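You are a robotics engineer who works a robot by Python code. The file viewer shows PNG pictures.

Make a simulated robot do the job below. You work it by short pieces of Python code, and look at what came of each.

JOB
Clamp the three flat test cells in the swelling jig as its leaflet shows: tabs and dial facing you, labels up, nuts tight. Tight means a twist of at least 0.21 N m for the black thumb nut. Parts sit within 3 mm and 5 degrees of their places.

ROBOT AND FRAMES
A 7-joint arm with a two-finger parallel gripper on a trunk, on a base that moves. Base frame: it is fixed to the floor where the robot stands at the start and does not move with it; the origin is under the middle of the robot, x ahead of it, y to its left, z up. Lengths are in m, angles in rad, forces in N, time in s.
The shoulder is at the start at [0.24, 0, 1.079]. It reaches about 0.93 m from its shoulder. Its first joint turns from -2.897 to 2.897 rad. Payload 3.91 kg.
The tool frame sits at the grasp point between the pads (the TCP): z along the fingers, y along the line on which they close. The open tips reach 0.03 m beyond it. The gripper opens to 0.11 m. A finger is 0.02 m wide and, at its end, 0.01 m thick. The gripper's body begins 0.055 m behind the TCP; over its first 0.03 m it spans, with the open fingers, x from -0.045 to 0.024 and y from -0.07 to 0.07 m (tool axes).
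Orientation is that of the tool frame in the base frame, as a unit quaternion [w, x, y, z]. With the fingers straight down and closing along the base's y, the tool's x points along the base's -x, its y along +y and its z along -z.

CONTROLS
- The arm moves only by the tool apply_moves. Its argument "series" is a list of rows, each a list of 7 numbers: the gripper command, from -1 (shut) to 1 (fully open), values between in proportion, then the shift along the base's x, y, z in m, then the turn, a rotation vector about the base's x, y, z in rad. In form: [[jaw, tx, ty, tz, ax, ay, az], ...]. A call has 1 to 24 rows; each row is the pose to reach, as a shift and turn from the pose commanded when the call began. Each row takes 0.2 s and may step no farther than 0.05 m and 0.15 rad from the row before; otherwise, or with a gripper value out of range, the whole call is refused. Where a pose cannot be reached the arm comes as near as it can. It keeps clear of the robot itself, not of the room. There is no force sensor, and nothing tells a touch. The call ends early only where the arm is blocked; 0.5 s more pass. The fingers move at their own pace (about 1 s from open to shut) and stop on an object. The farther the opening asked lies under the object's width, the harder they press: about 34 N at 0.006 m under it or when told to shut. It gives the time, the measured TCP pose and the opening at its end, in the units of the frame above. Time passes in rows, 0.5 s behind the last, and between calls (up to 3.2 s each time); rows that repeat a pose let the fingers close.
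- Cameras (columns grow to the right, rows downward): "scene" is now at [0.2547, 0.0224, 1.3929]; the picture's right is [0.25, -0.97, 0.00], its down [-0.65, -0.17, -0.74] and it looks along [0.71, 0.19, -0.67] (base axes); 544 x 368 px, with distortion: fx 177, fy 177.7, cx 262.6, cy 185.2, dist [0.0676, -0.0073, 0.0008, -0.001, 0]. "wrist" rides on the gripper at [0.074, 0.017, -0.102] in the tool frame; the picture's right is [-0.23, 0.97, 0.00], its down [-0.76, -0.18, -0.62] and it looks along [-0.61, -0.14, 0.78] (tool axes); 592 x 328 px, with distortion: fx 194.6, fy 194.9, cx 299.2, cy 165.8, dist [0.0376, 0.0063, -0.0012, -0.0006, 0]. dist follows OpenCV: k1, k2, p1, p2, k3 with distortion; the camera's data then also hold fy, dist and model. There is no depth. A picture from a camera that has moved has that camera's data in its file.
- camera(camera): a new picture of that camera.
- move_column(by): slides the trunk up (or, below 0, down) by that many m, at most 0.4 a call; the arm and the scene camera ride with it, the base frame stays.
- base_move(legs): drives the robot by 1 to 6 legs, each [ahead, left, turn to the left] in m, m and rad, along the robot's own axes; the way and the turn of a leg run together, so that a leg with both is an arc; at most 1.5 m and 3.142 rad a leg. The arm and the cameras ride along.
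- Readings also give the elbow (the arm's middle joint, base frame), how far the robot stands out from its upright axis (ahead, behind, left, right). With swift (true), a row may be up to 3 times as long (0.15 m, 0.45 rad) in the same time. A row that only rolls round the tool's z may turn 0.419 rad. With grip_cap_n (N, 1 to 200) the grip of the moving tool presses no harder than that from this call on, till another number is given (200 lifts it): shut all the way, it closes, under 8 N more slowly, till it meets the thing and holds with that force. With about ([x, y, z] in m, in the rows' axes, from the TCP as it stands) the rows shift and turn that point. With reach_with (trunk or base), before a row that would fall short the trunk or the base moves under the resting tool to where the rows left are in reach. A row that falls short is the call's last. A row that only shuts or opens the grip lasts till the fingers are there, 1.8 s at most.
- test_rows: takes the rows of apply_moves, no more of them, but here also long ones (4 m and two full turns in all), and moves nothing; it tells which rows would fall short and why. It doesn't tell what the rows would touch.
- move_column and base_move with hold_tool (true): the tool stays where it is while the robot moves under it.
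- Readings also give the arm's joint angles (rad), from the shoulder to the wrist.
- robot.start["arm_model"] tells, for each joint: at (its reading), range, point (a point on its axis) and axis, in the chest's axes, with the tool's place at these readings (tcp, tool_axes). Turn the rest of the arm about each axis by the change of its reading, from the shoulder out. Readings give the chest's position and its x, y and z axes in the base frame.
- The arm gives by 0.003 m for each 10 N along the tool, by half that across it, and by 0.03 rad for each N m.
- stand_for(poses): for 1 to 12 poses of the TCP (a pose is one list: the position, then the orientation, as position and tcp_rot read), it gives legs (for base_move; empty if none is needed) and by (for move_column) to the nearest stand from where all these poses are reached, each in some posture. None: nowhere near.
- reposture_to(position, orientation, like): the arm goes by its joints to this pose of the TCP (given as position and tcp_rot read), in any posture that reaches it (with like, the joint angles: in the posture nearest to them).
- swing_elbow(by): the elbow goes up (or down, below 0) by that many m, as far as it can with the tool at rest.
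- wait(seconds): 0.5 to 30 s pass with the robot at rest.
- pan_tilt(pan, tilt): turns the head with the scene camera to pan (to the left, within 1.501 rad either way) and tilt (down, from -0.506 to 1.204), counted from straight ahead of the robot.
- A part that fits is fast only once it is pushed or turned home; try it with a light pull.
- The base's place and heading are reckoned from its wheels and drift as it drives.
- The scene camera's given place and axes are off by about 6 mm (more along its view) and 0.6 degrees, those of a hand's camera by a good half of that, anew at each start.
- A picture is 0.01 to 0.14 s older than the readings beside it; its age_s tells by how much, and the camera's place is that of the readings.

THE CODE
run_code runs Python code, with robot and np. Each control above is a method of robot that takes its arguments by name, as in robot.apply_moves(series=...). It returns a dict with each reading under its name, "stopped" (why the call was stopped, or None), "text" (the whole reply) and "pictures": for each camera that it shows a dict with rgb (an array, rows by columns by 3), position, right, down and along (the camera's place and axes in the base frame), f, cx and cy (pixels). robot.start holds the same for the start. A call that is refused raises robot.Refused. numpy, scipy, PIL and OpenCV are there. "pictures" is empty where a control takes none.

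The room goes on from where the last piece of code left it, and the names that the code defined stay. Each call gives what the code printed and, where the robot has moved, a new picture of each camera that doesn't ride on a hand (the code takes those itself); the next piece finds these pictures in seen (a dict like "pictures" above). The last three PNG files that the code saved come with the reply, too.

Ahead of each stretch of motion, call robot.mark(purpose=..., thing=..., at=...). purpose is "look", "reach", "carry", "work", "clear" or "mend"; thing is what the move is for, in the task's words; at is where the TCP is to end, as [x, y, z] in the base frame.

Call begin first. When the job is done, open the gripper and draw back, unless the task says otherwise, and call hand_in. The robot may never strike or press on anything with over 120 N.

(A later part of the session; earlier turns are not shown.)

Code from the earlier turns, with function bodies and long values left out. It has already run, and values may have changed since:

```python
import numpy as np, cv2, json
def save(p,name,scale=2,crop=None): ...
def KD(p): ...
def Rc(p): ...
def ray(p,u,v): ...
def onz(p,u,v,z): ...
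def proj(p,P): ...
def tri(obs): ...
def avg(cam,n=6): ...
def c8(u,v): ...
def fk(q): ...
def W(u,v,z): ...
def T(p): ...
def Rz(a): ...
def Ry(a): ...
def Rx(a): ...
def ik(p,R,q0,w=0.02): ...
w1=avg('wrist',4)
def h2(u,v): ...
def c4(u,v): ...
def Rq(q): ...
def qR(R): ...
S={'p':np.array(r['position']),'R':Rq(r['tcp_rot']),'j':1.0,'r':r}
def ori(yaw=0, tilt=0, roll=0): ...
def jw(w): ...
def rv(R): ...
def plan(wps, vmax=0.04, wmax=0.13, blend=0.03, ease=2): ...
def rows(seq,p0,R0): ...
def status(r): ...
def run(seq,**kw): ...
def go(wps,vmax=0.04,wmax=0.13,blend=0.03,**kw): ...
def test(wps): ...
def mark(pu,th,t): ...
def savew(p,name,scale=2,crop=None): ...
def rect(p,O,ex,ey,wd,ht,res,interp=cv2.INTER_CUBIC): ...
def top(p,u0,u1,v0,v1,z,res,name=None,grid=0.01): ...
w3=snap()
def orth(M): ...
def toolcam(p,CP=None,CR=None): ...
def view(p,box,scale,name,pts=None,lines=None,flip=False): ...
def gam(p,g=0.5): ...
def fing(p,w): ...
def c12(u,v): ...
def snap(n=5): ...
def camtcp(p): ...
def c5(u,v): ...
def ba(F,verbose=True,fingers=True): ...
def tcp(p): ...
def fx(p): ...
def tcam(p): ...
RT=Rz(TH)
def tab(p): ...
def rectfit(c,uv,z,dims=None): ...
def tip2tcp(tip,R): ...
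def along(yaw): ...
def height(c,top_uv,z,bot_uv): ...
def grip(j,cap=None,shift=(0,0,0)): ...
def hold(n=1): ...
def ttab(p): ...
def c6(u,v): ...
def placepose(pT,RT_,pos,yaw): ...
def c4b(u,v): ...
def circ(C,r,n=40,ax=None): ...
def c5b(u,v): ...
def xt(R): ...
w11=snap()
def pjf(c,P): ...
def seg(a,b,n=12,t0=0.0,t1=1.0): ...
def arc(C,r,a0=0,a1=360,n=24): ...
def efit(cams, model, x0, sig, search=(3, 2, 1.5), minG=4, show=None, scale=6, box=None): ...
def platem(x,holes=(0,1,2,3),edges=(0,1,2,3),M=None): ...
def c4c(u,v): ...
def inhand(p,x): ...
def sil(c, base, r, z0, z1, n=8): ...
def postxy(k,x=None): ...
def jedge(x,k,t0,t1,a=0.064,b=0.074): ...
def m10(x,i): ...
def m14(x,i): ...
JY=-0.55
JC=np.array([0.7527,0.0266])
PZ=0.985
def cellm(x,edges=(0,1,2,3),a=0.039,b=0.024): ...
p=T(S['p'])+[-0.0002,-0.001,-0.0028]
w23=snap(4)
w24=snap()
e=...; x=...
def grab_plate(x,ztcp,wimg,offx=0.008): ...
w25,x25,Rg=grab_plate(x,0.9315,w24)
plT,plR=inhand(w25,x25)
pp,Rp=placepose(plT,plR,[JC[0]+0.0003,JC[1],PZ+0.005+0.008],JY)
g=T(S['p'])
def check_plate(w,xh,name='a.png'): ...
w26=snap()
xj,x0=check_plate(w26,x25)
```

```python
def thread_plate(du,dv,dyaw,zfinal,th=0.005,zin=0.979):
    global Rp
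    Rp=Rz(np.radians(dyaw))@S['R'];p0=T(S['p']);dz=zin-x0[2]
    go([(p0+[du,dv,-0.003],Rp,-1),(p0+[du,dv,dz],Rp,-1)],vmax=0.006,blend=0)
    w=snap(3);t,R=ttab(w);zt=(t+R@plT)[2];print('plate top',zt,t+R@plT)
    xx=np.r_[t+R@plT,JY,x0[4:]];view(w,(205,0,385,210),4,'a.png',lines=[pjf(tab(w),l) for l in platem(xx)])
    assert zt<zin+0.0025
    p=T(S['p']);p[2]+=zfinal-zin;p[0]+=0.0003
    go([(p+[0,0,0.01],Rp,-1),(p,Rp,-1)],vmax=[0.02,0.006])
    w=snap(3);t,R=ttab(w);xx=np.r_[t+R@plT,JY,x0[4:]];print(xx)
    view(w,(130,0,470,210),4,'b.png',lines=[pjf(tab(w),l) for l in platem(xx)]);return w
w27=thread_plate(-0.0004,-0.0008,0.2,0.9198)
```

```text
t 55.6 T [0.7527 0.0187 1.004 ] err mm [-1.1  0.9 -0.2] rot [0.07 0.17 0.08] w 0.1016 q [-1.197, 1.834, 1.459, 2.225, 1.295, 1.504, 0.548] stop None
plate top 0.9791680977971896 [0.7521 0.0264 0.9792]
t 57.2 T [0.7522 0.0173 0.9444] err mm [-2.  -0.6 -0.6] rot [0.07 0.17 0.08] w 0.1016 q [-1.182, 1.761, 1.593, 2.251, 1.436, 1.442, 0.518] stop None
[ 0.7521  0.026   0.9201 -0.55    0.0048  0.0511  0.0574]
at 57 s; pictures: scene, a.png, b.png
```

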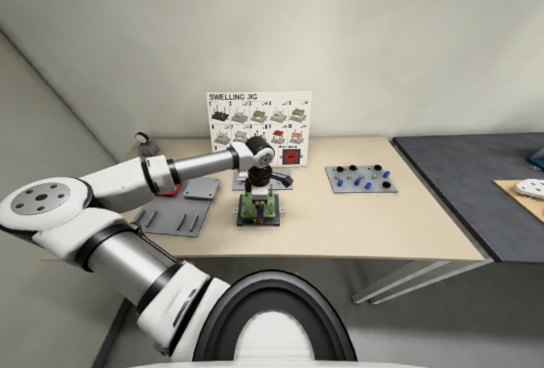

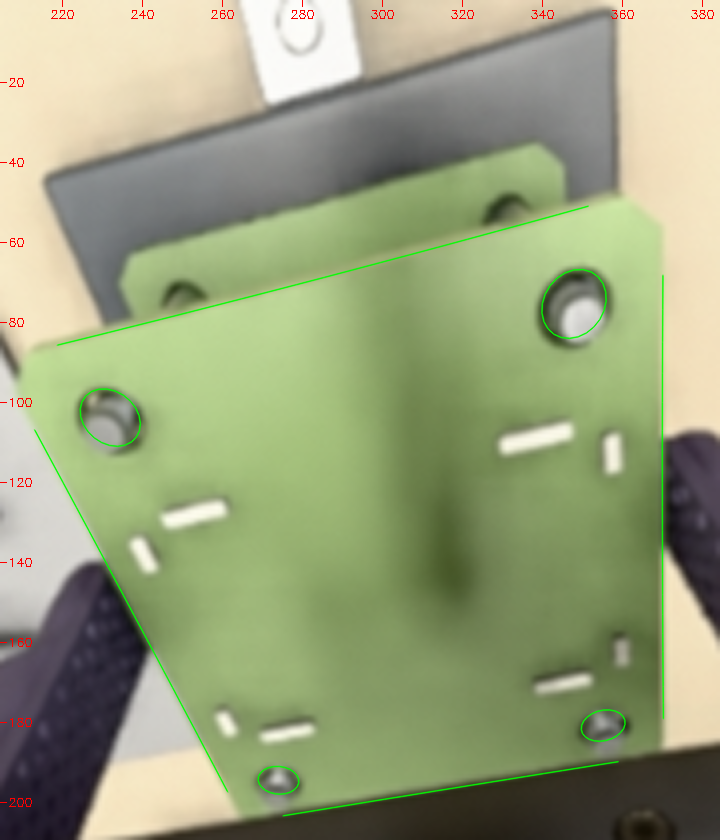

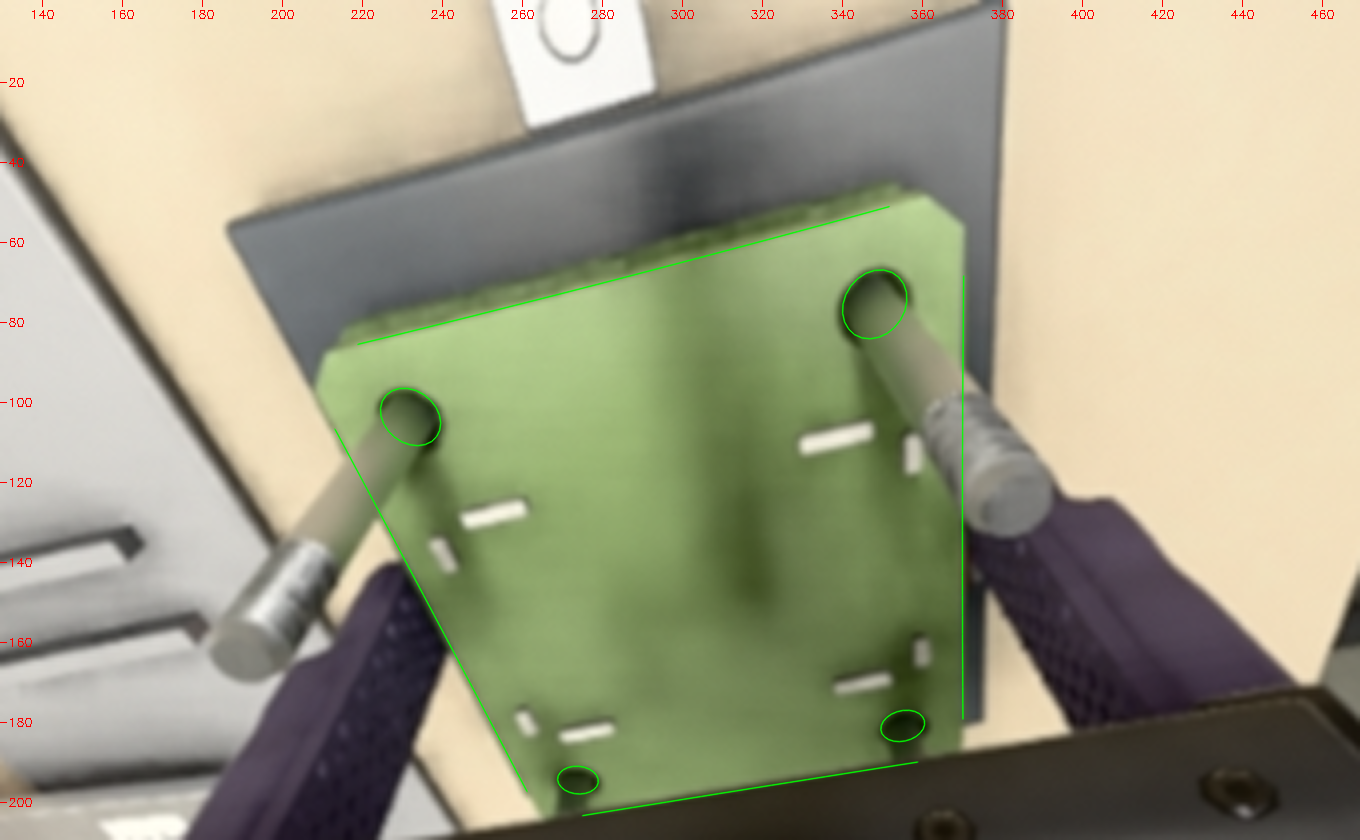

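```python
p=T(S['p'])
mark('clear','second green plate',p+[0,0,0.09])
grip(1,shift=(0,0,-0.0005))
go([(p+[0,0,0.088],Rp,1)],vmax=0.04)
w28=snap(4)
x,e=efit([tab(w28)],lambda x,i:platem(x,holes=()),[JC[0],JC[1],0.92,JY,.0048,.051,.0578],[.003,.003,.003,2,.0001,.0001,.0001],show='b.png',scale=4);print('plate2',x,e)
Rg=ori(-5);g=np.array([0.9288,0.0908,0.965])
mark('reach','third test cell',g-[0,0,0.038])
go([((0.87,0.07,1.035),ori(20),jw(0.08)),(g+[0.0015,0,0],Rg,jw(0.066))],blend=0.05)
w29=snap();print(ttab(w29)[0])
xc,e=efit([tab(w29)],lambda x,i:cellm(x),[0.9288,0.0908,0.9015,175],[.004,.004,.001,3],show='a.png',box=(200,0,400,205),scale=5);print(xc,e)
```

```text
t 58.0 T [0.7524 0.0172 0.9445] err mm [-1.8 -0.7  0. ] rot [0.07 0.17 0.08] w 0.11 q [-1.18, 1.761, 1.593, 2.251, 1.436, 1.442, 0.52] stop None
t 59.2 T [0.7522 0.0178 1.0332] err mm [-2.  -0.1  0.2] rot [0.07 0.17 0.08] w 0.11 q [-1.208, 1.857, 1.384, 2.204, 1.232, 1.553, 0.559] stop None
plate2 [ 0.7525  0.0268  0.9214 -0.407   0.0048  0.051   0.0578] (76, 0.1)
t 63.1 T [0.9293 0.0919 0.9681] err mm [-1.   1.1  3.1] rot [-0.22 -0.12 -0.14] w 0.0656 q [-0.958, 1.623, 1.51, 1.573, 1.517, 1.628, 2.616] stop None
[0.9292 0.0924 0.967 ]
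[  0.9277   0.0912   0.9053 174.3176] (74, 0.17)
at 63 s; pictures: scene, b.png, a.png
```

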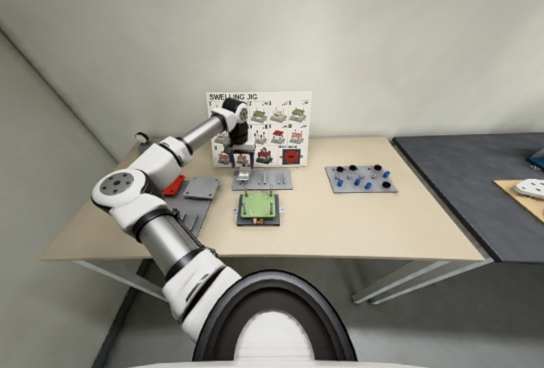

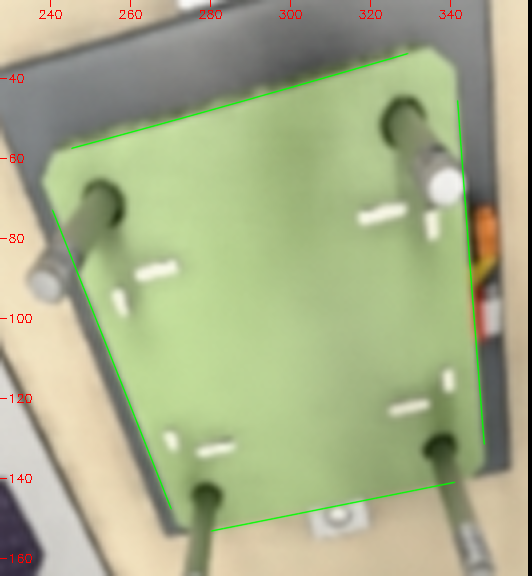

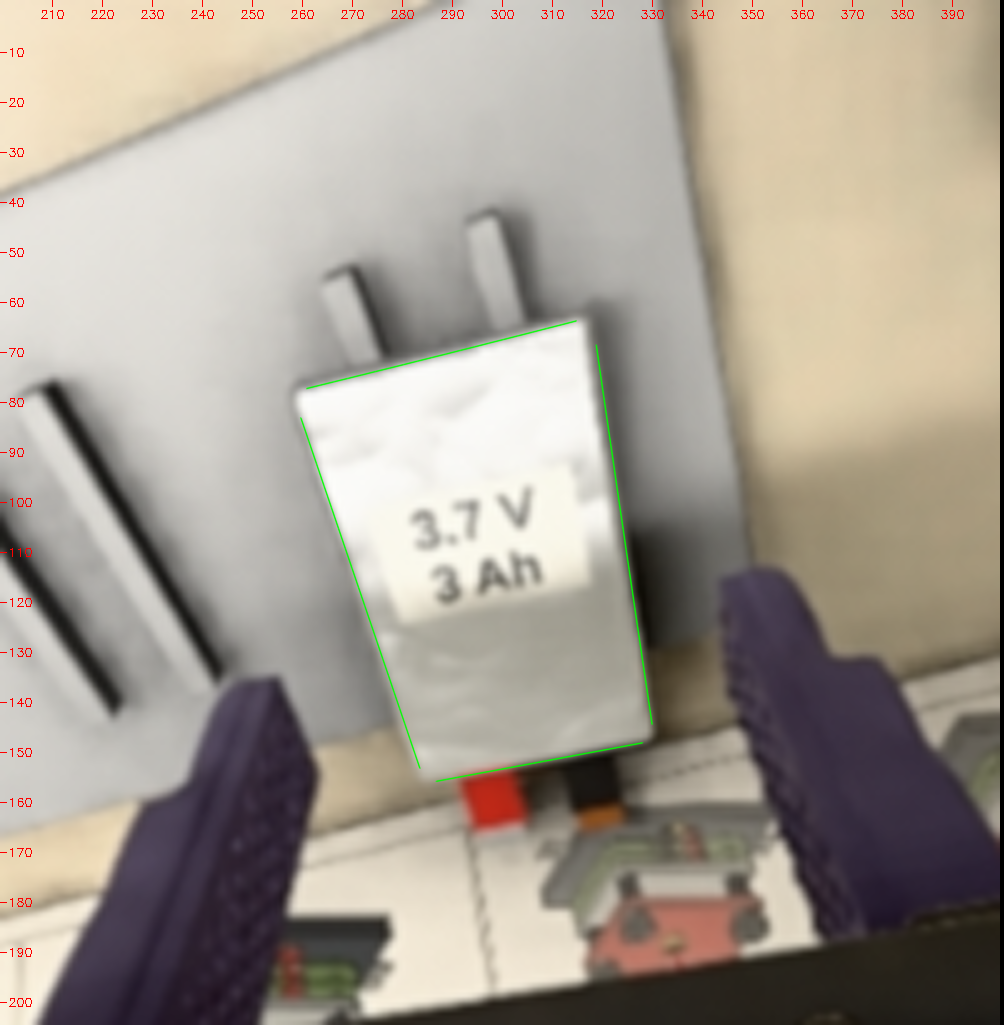

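```python
g=np.array([0.9293,0.0908,0.9266]);Rg=ori(-5.3)
off=np.array([0.0012,-0.0008,-0.0005])
go([(g+off+[0,0,0.012],Rg,jw(0.062)),(g+off,Rg,jw(0.062))],vmax=[0.02,0.008])
w30=snap(4);print(ttab(w30)[0]-g)
view(w30,(190,0,400,205),5,'b.png',lines=[pjf(tab(w30),l) for l in cellm(np.array([0.9293,0.0908,0.902,174.7]))]);
```

```text
t 64.3 T [0.9305 0.0914 0.9266] err mm [0.  1.4 0.5] rot [-0.12  0.11  0.16] w 0.0619 q [-0.955, 1.576, 1.564, 1.574, 1.564, 1.578, 2.615] stop None
[ 0.0009  0.0002 -0.0009]
at 64 s; pictures: scene, b.png
```

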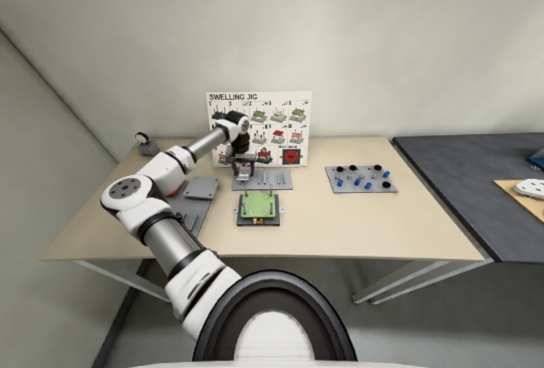

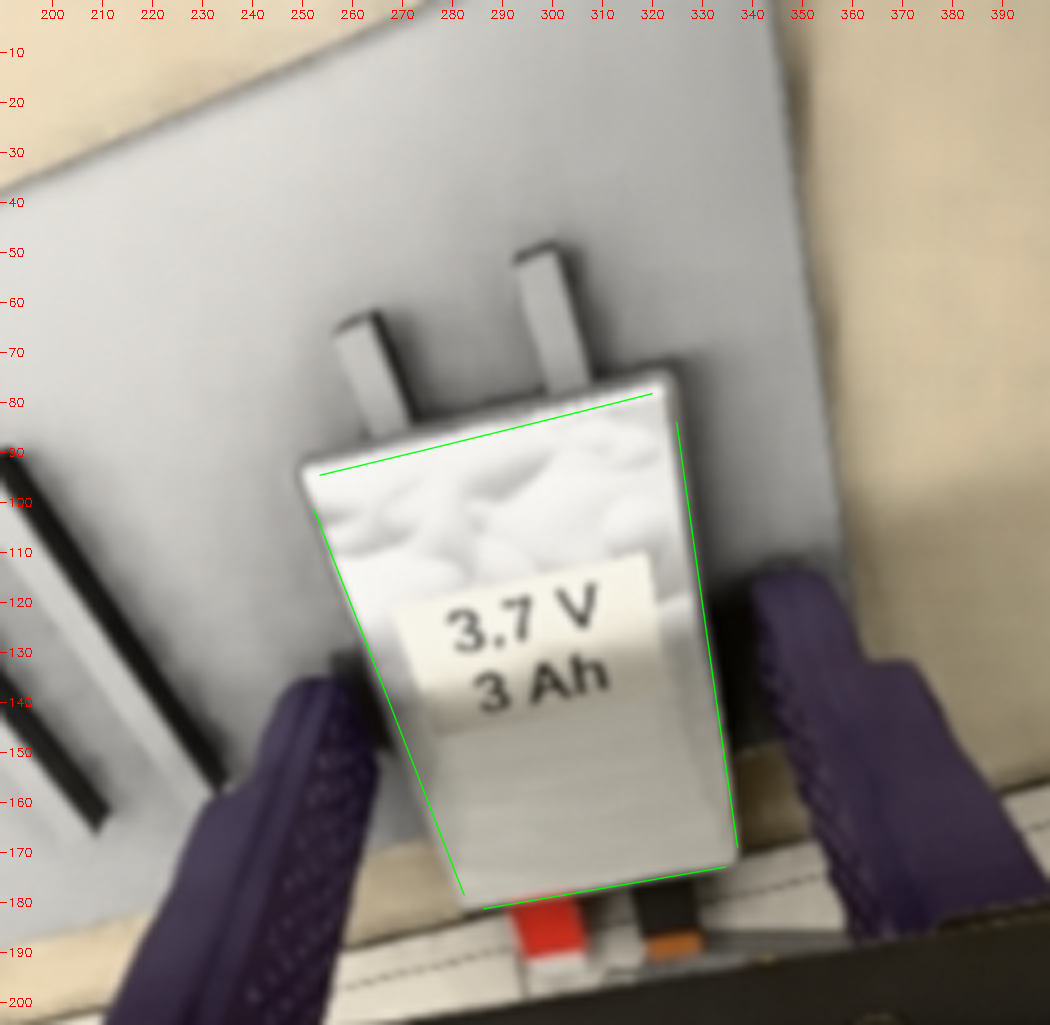

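```python
grip(-1,18,(0,0,0.0004))
w31=snap(3)
xc,e=efit([tab(w31)],lambda x,i:cellm(x,edges=(0,2)),[0.929,0.0908,0.902,174.7],[.004,.0003,.0001,0.3]);print(xc,e)
cellT,cellR=inhand(w31,xc);print(cellT);cellT[1]=0
ZP2=0.9205
Rp=ori(180-0.45);pp=np.array([0.7527,0.0267,ZP2+0.0067])-(RT.T@Rp)@cellT;print(pp)
g=T(S['p'])
mark('carry','third test cell',pp)
off=np.array([0.0012,0,0])
go([(g+[-0.006,0,0.035],Rg,-1),((0.885,0.08,1.03),ori(25),-1),((0.82,0.05,1.035),ori(110),-1),(pp+off+[0,0,0.078],Rp,-1),(pp+off+[0,0,0.007],Rp,-1)],vmax=[0.03,0.04,0.04,0.04,0.025],blend=0.02)
w32=snap(4);t,R=ttab(w32);print(t+R@cellT)
top(fx(w32),0.68,0.82,-0.05,0.10,ZP2+0.001,0.00015,'t.png',0.01);
top(fx(w32),0.68,0.82,-0.05,0.10,(t+R@cellT)[2],0.00015,'t2.png',0.01);
```

```text
t 65.5 T [0.9307 0.0912 0.9273] err mm [0.2 1.2 0.8] rot [-0.11 -0.23  0.04] w 0.0496 q [-0.958, 1.576, 1.562, 1.581, 1.567, 1.573, 2.611] stop None
[  0.9279   0.0908   0.9044 175.0247] (40, 0.11)
[ 0.0025 -0.0005  0.0225]
[0.7502 0.0267 0.9497]
t 72.5 T [0.7495 0.0285 0.9561] err mm [-2.   1.8 -0.6] rot [-0.01  0.11  0.01] w 0.0496 q [-1.216, 1.796, 1.58, 2.255, 1.4, 1.422, -1.016] stop None
[0.7523 0.0279 0.9332]
at 73 s; pictures: scene, t.png, t2.png
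```

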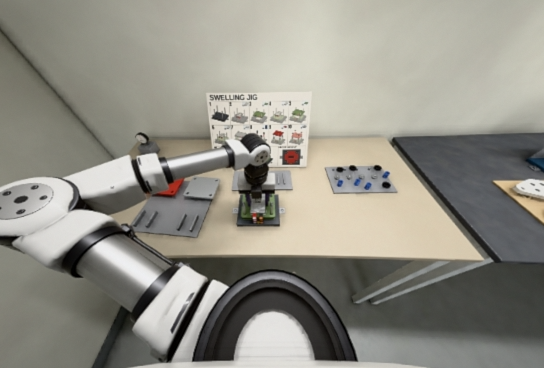

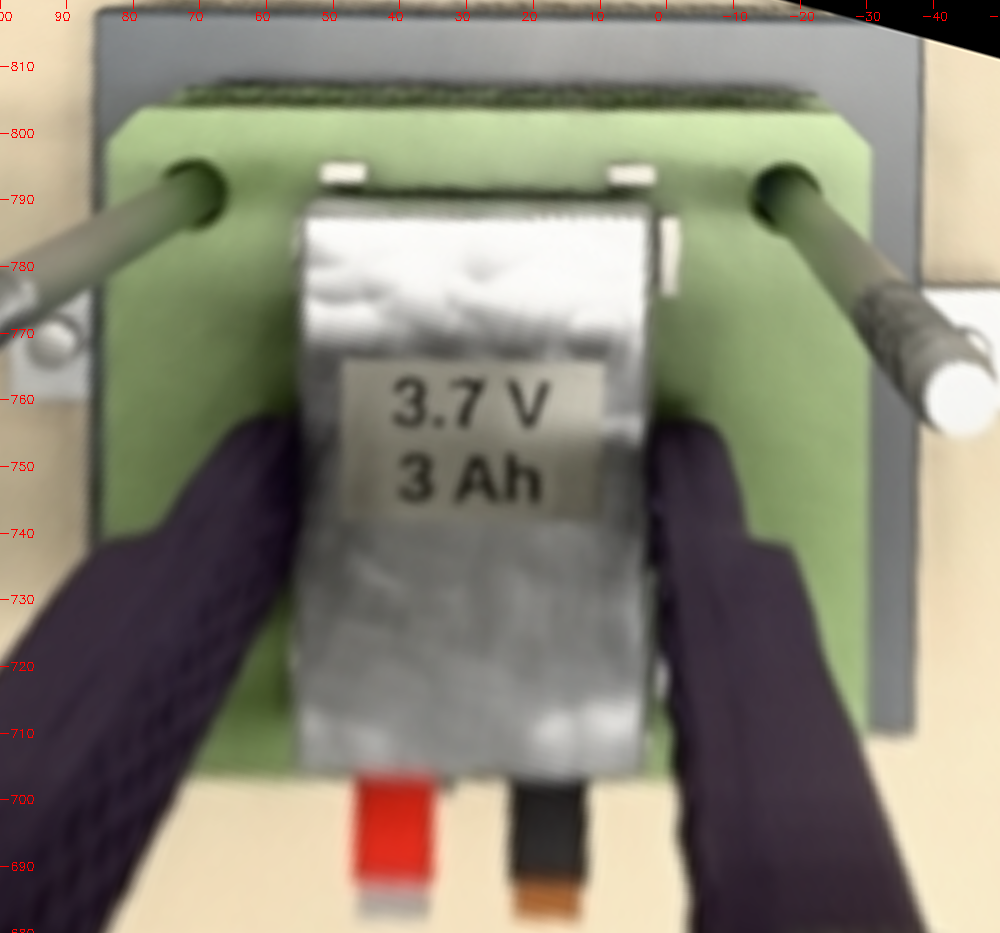

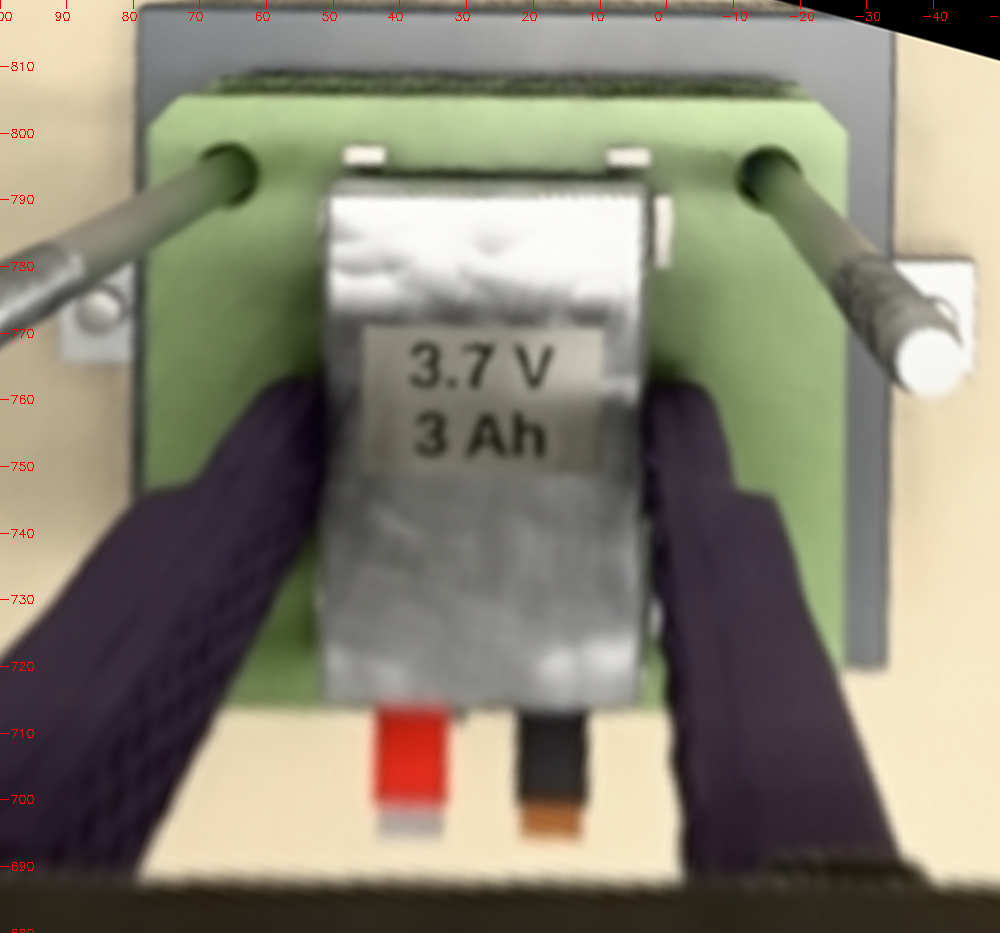

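```python
p=T(S['p'])+[0.0012,-0.0007,-0.0040]
go([(p,Rp,-1)],vmax=0.004)
mark('clear','third test cell',p+[0,0,0.09])
grip(jw(0.062))
go([(p+[0,0,0.055],Rp,jw(0.064)),(p+[0.004,0.012,0.09],ori(168),jw(0.08))],vmax=0.04)
w33=snap(4)
top(fx(w33),0.67,0.83,-0.06,0.12,0.927,0.0002,'t.png',0.01);
x,e=efit([tab(w11),tab(w24)],lambda x,i:platem(x,holes=(0,3) if i==0 else (1,),edges=(3,) if i==0 else ()),[0.851,0.2505,0.911,-7.4,0.0048,0.051,0.0578],[.01,.01,.003,2,.0003,.0003,.0003],search=(6,4,2,1.5),show='a.png',scale=4);print(x,e)
```

```text
t 73.4 T [0.7526 0.0252 0.954 ] err mm [-0.1 -0.8  1.3] rot [-0.01  0.11  0.01] w 0.0496 q [-1.208, 1.792, 1.588, 2.251, 1.405, 1.417, -1.021] stop None
t 74.5 T [0.7526 0.0251 0.954 ] err mm [-0.1 -0.9  1.3] rot [-0.01  0.11  0.01] w 0.0622 q [-1.208, 1.792, 1.588, 2.253, 1.405, 1.417, -1.021] stop None
t 75.9 T [0.7546 0.0381 1.0437] err mm [-2.   0.1  1. ] rot [-0.23  0.12 -0.14] w 0.0803 q [-1.253, 1.861, 1.37, 2.18, 1.216, 1.562, -0.744] stop None
[ 0.8482  0.2491  0.9112 -7.0613  0.0049  0.051   0.0577] (77, 0.31)
at 76 s; pictures: scene, t.png, a.png
```

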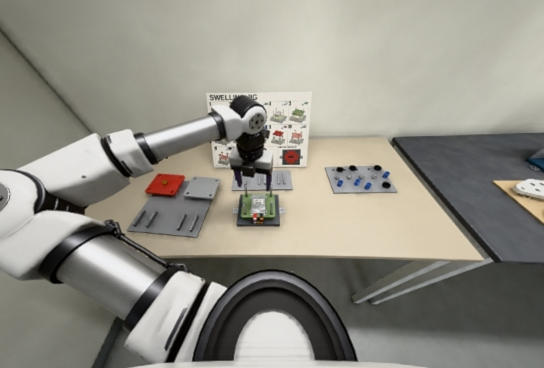

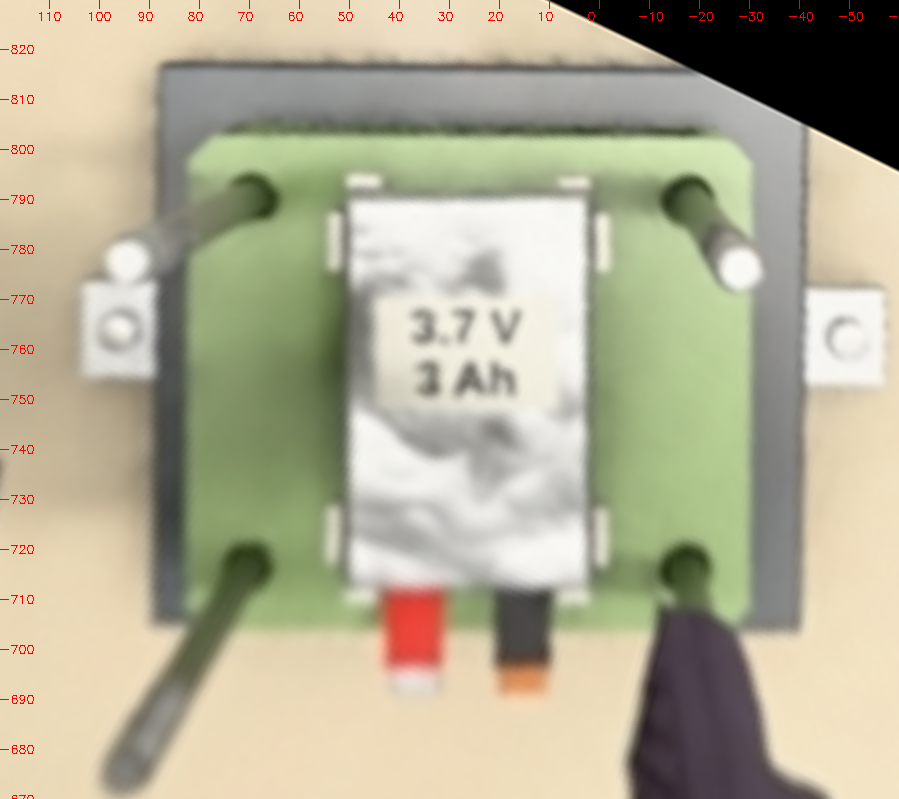

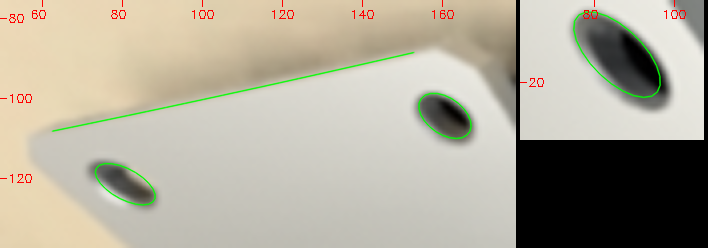

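```python
Rg=ori(82.7);g=np.array([0.8485,0.249,0.975])+0.008*xt(Rg)
mark('reach','grey pressure plate',g-[0,0,0.04])
go([((0.82,0.19,1.035),ori(105),1),(g+[0.0012,0,0],Rg,1)],blend=0.06,wmax=0.14)
w34=snap()
x,e=efit([tab(w34)],lambda x,i:platem(x),[0.8485,0.249,0.911,-7.3,0.0048,0.051,0.0578],[.01,.01,.003,5,.0003,.0003,.0003],search=(5,3,2,1.5),show='a.png',scale=5);print(x,e)
savew(w34,'w.png',2)
```

```text
t 78.9 T [0.8458 0.2417 0.9758] err mm [-2.9  0.7  0.8] rot [0.07 0.41 0.23] w 0.1084 q [-1.33, 1.613, 1.477, 1.698, 1.518, 1.663, 1.326] stop None
[ 0.8487  0.2489  0.9116 -7.4197  0.0054  0.051   0.0581] (173, 0.1)
at 79 s; pictures: scene, a.png, w.png
```

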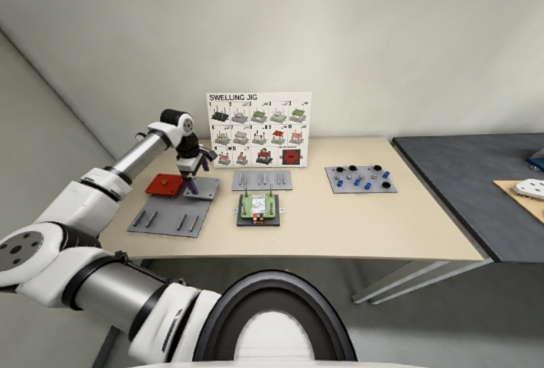

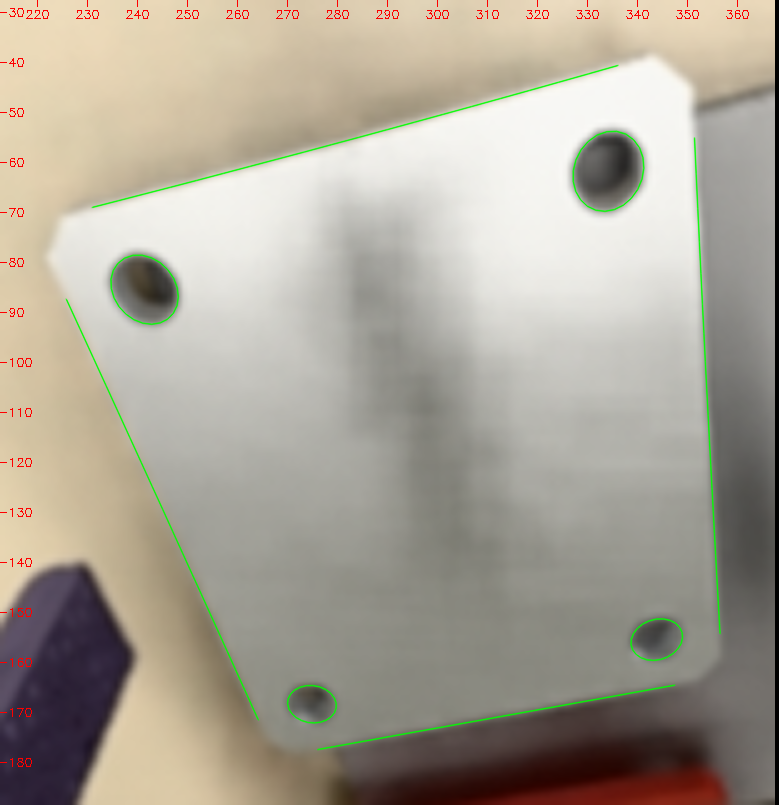

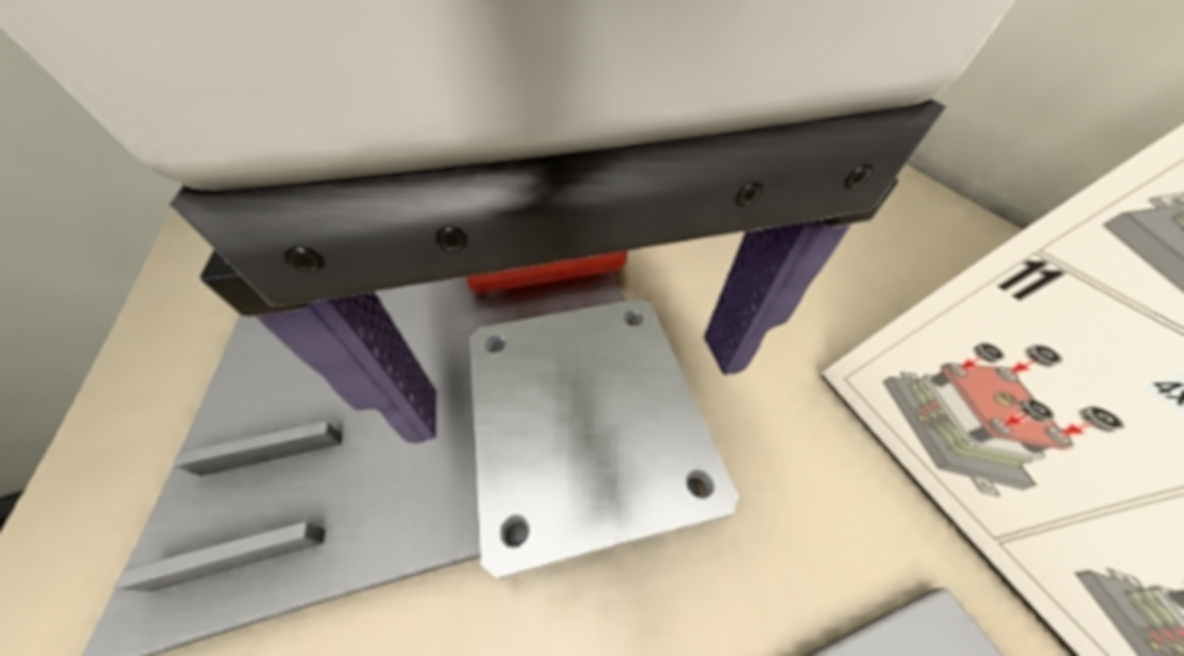

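```python
w35,x35,Rg=grab_plate(x,0.9328,w34,0.006)
plT,plR=inhand(w35,x35);print(plT,np.degrees(rv(plR@(RT.T@ori(90)))))
pp,Rp=placepose(plT,plR,[JC[0],JC[1]-0.0002,PZ+0.008+0.008],JY);print(pp)
g=T(S['p'])
mark('carry','grey pressure plate',pp-[0,0,0.066])
go([(g+[0,0,0.05],Rg,-1),((0.81,0.17,1.04),Rp,-1),(pp+[0.006,0.012,0.008],Rp,-1),(pp+[0.0012,0,0],Rp,-1)],vmax=[0.03,0.04,0.04,0.015])
w36=snap();xj,x0=check_plate(w36,x35)
```

```text
off [ 0.0024 -0.0004 -0.0003]
t 80.0 T [0.8488 0.2435 0.9314] err mm [-1.5  0.9 -1.1] rot [0.08 0.24 0.19] w 0.1084 q [-1.326, 1.545, 1.529, 1.696, 1.593, 1.62, 1.328] stop None
at grasp [ 0.0003  0.0007 -0.0019]
t 81.3 T [0.8483 0.2427 0.9314] err mm [-1.7  0.1 -1.1] rot [0.08 0.24 0.03] w 0.1017 q [-1.33, 1.545, 1.529, 1.7, 1.593, 1.62, 1.332] stop None
[ 0.8488  0.2486  0.91   -7.376   0.0055  0.051   0.0581] (99, 0.11)
[-0.0061  0.0001  0.0205] [ 0.3202  0.1803 -0.0794]
[0.7529 0.0203 1.0215]
t 83.8 T [0.7513 0.019  1.0217] err mm [-2.8 -1.3  0.2] rot [ 0.34 -0.15  0.05] w 0.1017 q [-1.196, 1.777, 1.386, 2.217, 1.295, 1.597, 0.538] stop None
jig [ 0.7527  0.0268  0.8989 -0.6417] (39, 0.09) plate [ 0.7512  0.0262  1.0011 -0.5909  0.0055  0.051   0.0581] need [0.0015 0.0006] -0.05078677776812668
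at 84 s; pictures: scene, b.png, a.png
```

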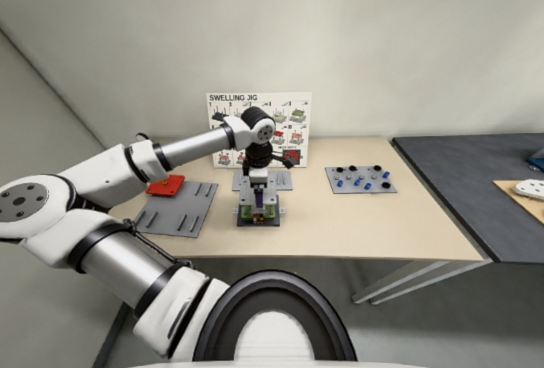

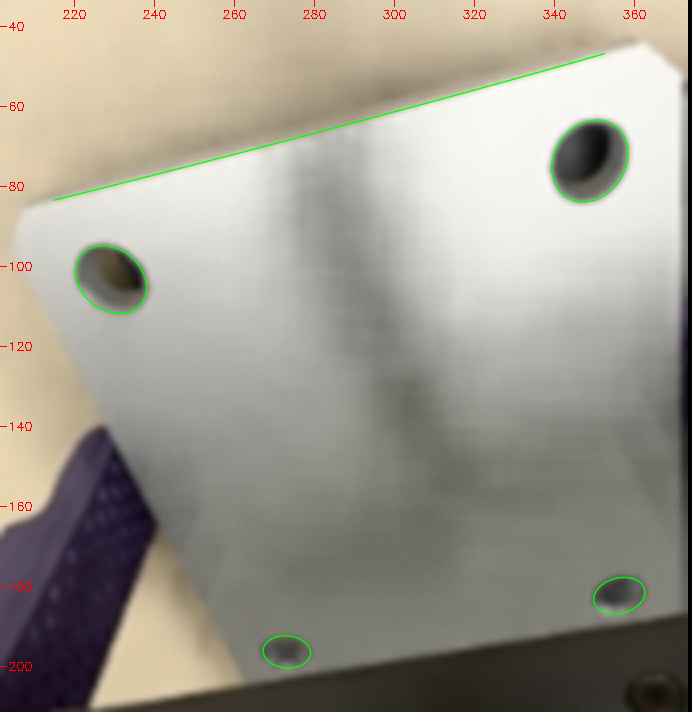

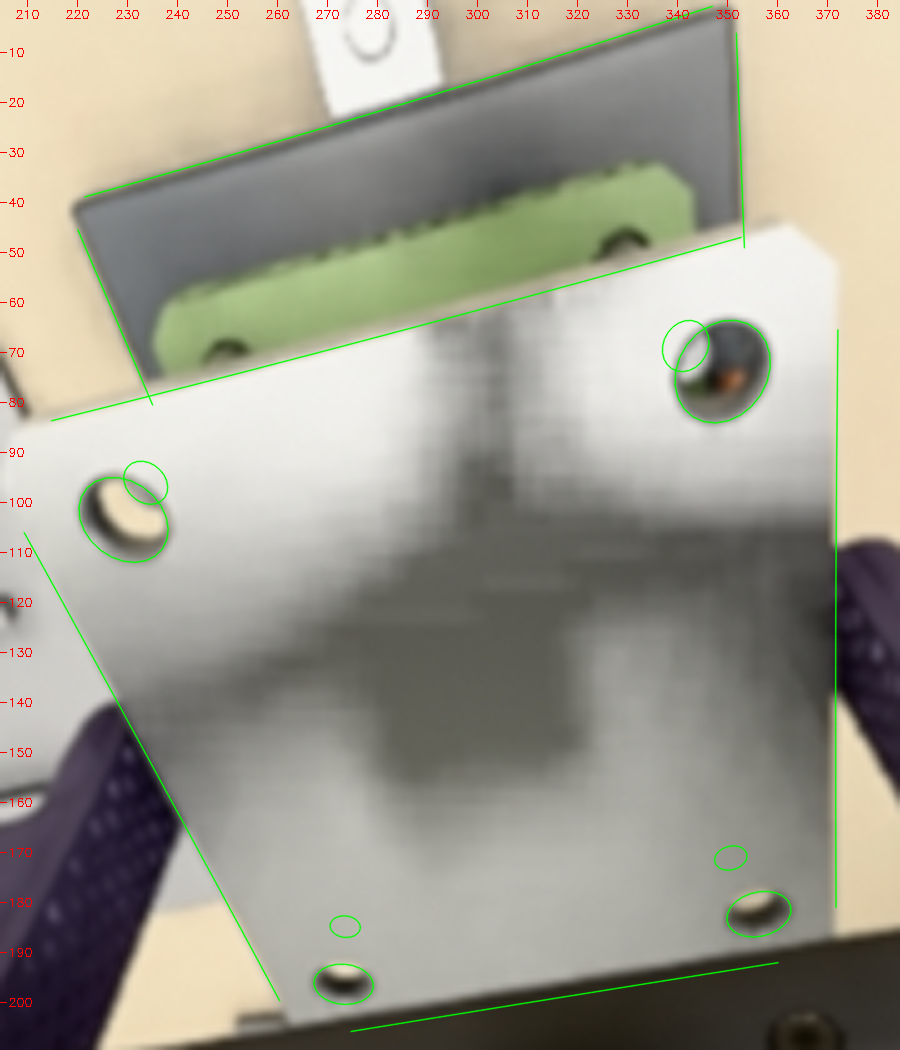

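```python
w37=thread_plate(0.0015,0.0006,0.0,0.9352,zin=0.981)
```

```text
t 85.1 T [0.7541 0.0212 1.0015] err mm [-1.4  0.4  0.1] rot [0.24 0.09 0.05] w 0.1017 q [-1.19, 1.752, 1.436, 2.22, 1.342, 1.574, 0.541] stop None
plate top 0.9807388532328546 [0.753  0.0276 0.9807]
t 86.4 T [0.7537 0.0205 0.9564] err mm [-2.2 -0.4  0.8] rot [ 0.26 -0.07  0.05] w 0.1017 q [-1.187, 1.703, 1.543, 2.244, 1.449, 1.517, 0.525] stop None
[ 0.7532  0.0273  0.9359 -0.55    0.0055  0.051   0.0581]
at 86 s; pictures: scene, a.png, b.png
```

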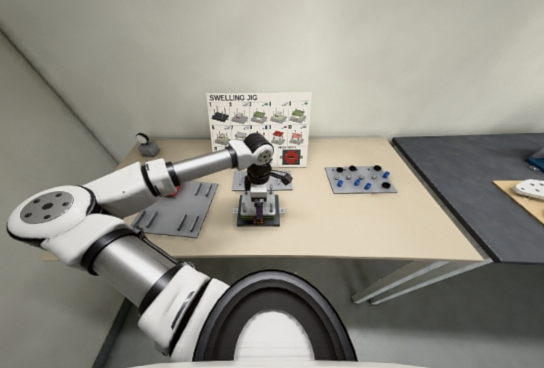

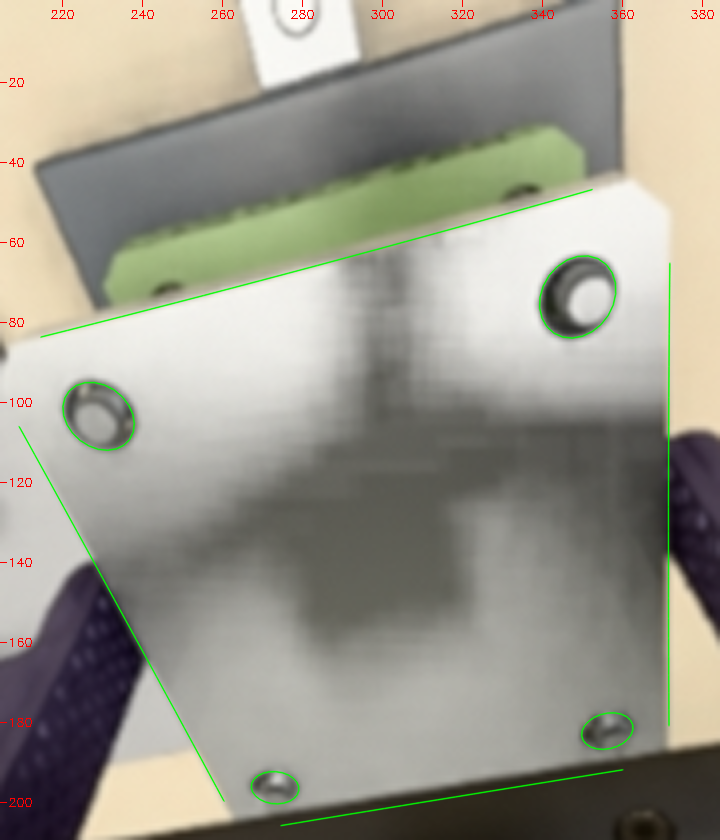

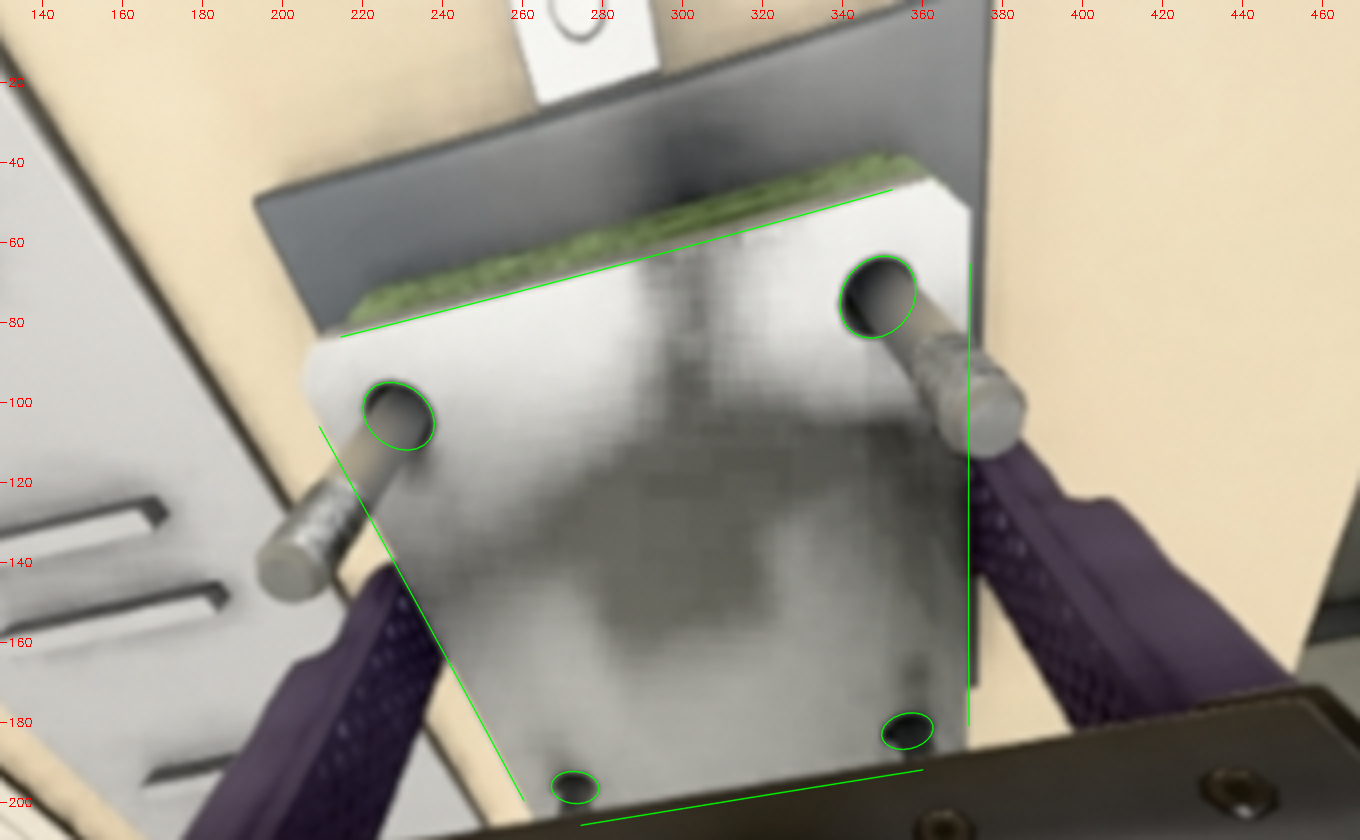

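```python
p=T(S['p'])
mark('clear','grey pressure plate',p+[0,0,0.075])
grip(1,shift=(0,0,-0.0006))
go([(p+[0,0,0.075],Rp,1)],vmax=0.04)
w38=snap(4)
x,e=efit([tab(w38)],lambda x,i:platem(x,holes=(),edges=(0,2,3)),[JC[0],JC[1],0.935,JY,.0048,.051,.058],[.003,.003,.003,2,.0001,.0001,.0001]);print('grey',x,e)
top(fx(w3),0.81,1.0,-0.56,-0.25,0.895,0.0003,'t.png',0.02);
top(fx(w1),0.81,1.0,-0.56,-0.25,0.895,0.0003,'t2.png',0.02);
view(w3,(0,110,185,235),7,'a.png');
```

```text
t 87.4 T [0.7537 0.0223 0.9547] err mm [-2.2  1.4 -0.3] rot [ 0.26 -0.07  0.05] w 0.11 q [-1.185, 1.703, 1.545, 2.243, 1.45, 1.515, 0.527] stop None
t 88.4 T [0.753  0.0211 1.031 ] err mm [-2.9  0.2  0.4] rot [ 0.26 -0.07  0.05] w 0.11 q [-1.196, 1.791, 1.372, 2.201, 1.278, 1.604, 0.552] stop None
grey [ 0.7529  0.0274  0.9361 -0.6275  0.0048  0.051   0.058 ] (59, 0.09)
at 88 s; pictures: scene, t.png, t2.png, a.png
```

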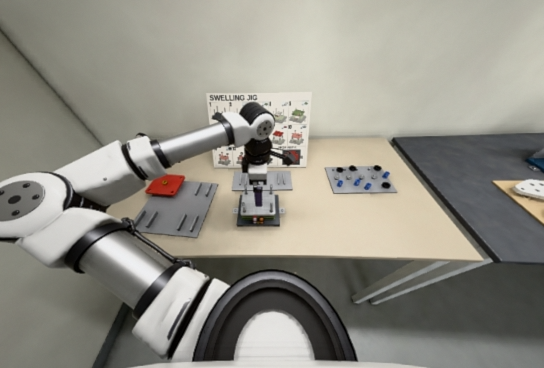

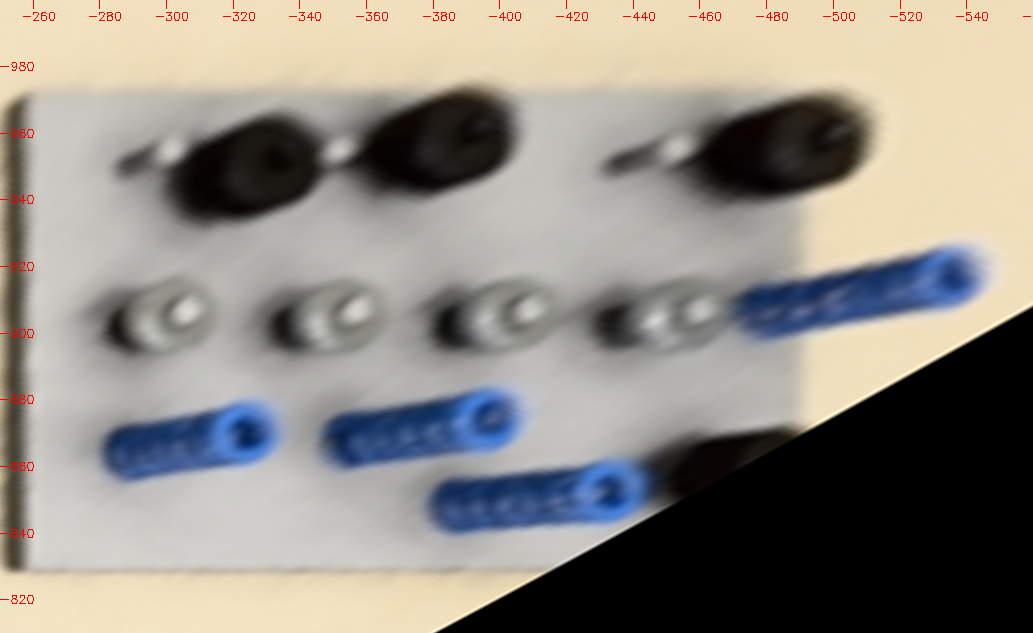

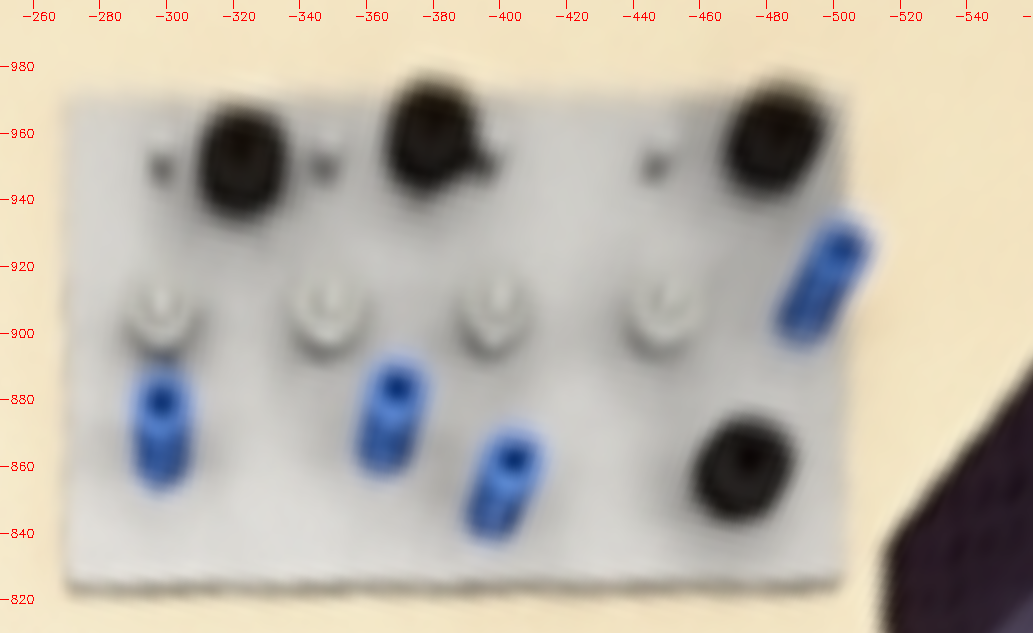

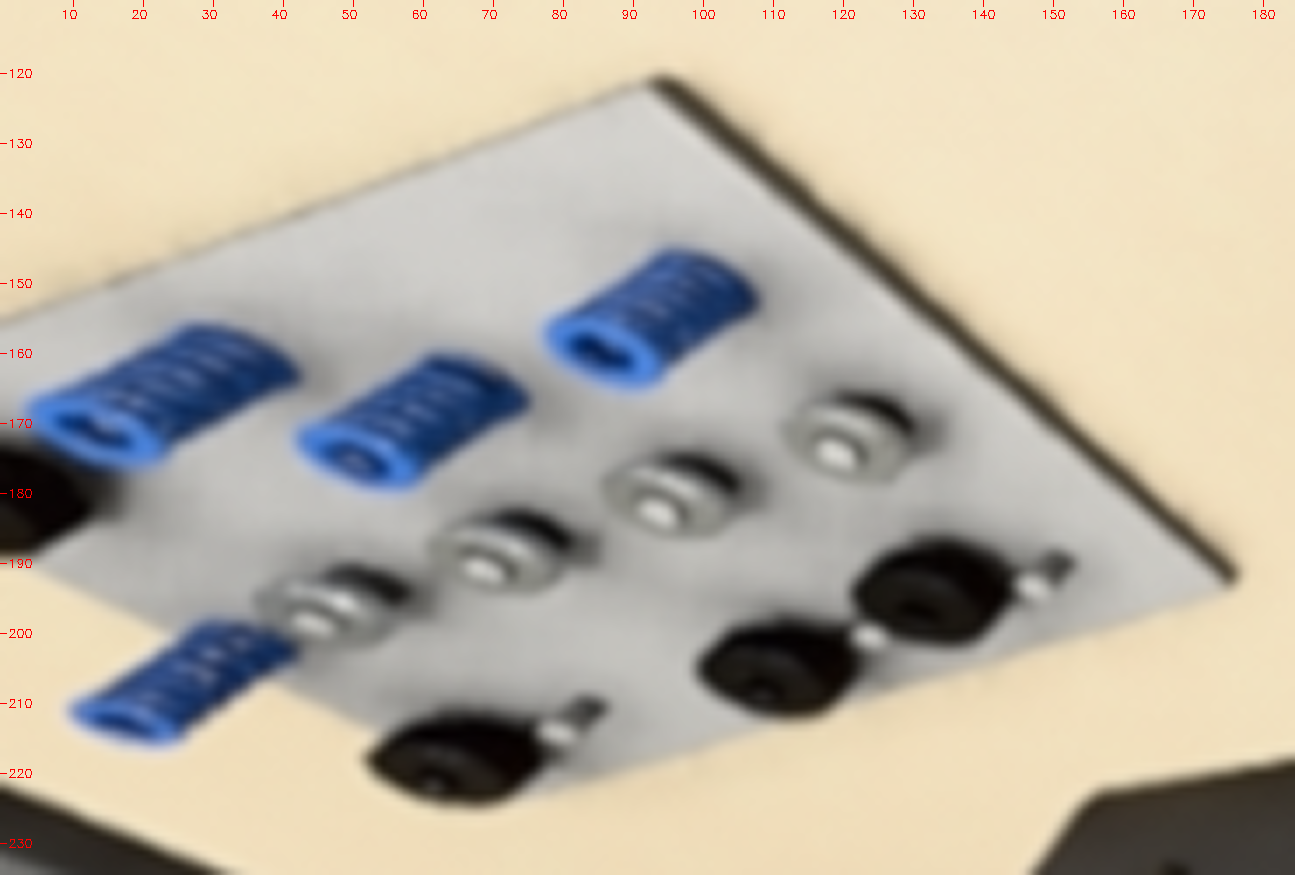

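```python
def basemove(legs):
    o=S['p']-np.array(S['r']['position']);h0=S['r']['robot x, y, heading']
    r=robot.base_move(legs=legs);h1=r['robot x, y, heading'];print(h0,h1,r['stopped'])
    Rb=Rz(h1[2]-h0[2]);S['p']=Rb@(S['p']-[h0[0],h0[1],0])+[h1[0],h1[1],0];S['R']=Rb@S['R'];S['r']=r;status(r)
SP=[(0.868,-0.2985),(0.871,-0.3665),(0.8506,-0.400),(0.912,-0.495)]
mark('reach','first spring',(*SP[0],0.927))
basemove([[0.02,-0.08,0]])
Rg=ori(0)
go([((0.84,-0.24,1.02),ori(25),jw(0.05)),((SP[0][0]+0.0015,SP[0][1],0.965),Rg,jw(0.034))],blend=0.05,wmax=0.14)
w39=snap();savew(w39,'w.png',2)
view(w39,(130,40,370,210),6,'a.png');
```

```text
[0.1379, 0.0214, 0.162] [0.1713, -0.0515, 0.167] None
t 90.0 T [ 0.7728 -0.0581  1.0301] err mm [-3.9 -4.7 -0.5] rot [ 0.26 -0.07 -0.24] w 0.11 q [-1.196, 1.791, 1.374, 2.201, 1.278, 1.604, 0.552] stop None
t 93.7 T [ 0.8656 -0.3051  0.9657] err mm [-3.9 -6.6  0.7] rot [ 0.26 -0.32 -0.44] w 0.0338 q [-0.428, 1.656, 1.543, 1.742, 1.485, 1.587, 1.834] stop None
at 94 s; pictures: scene, w.png, a.png
```

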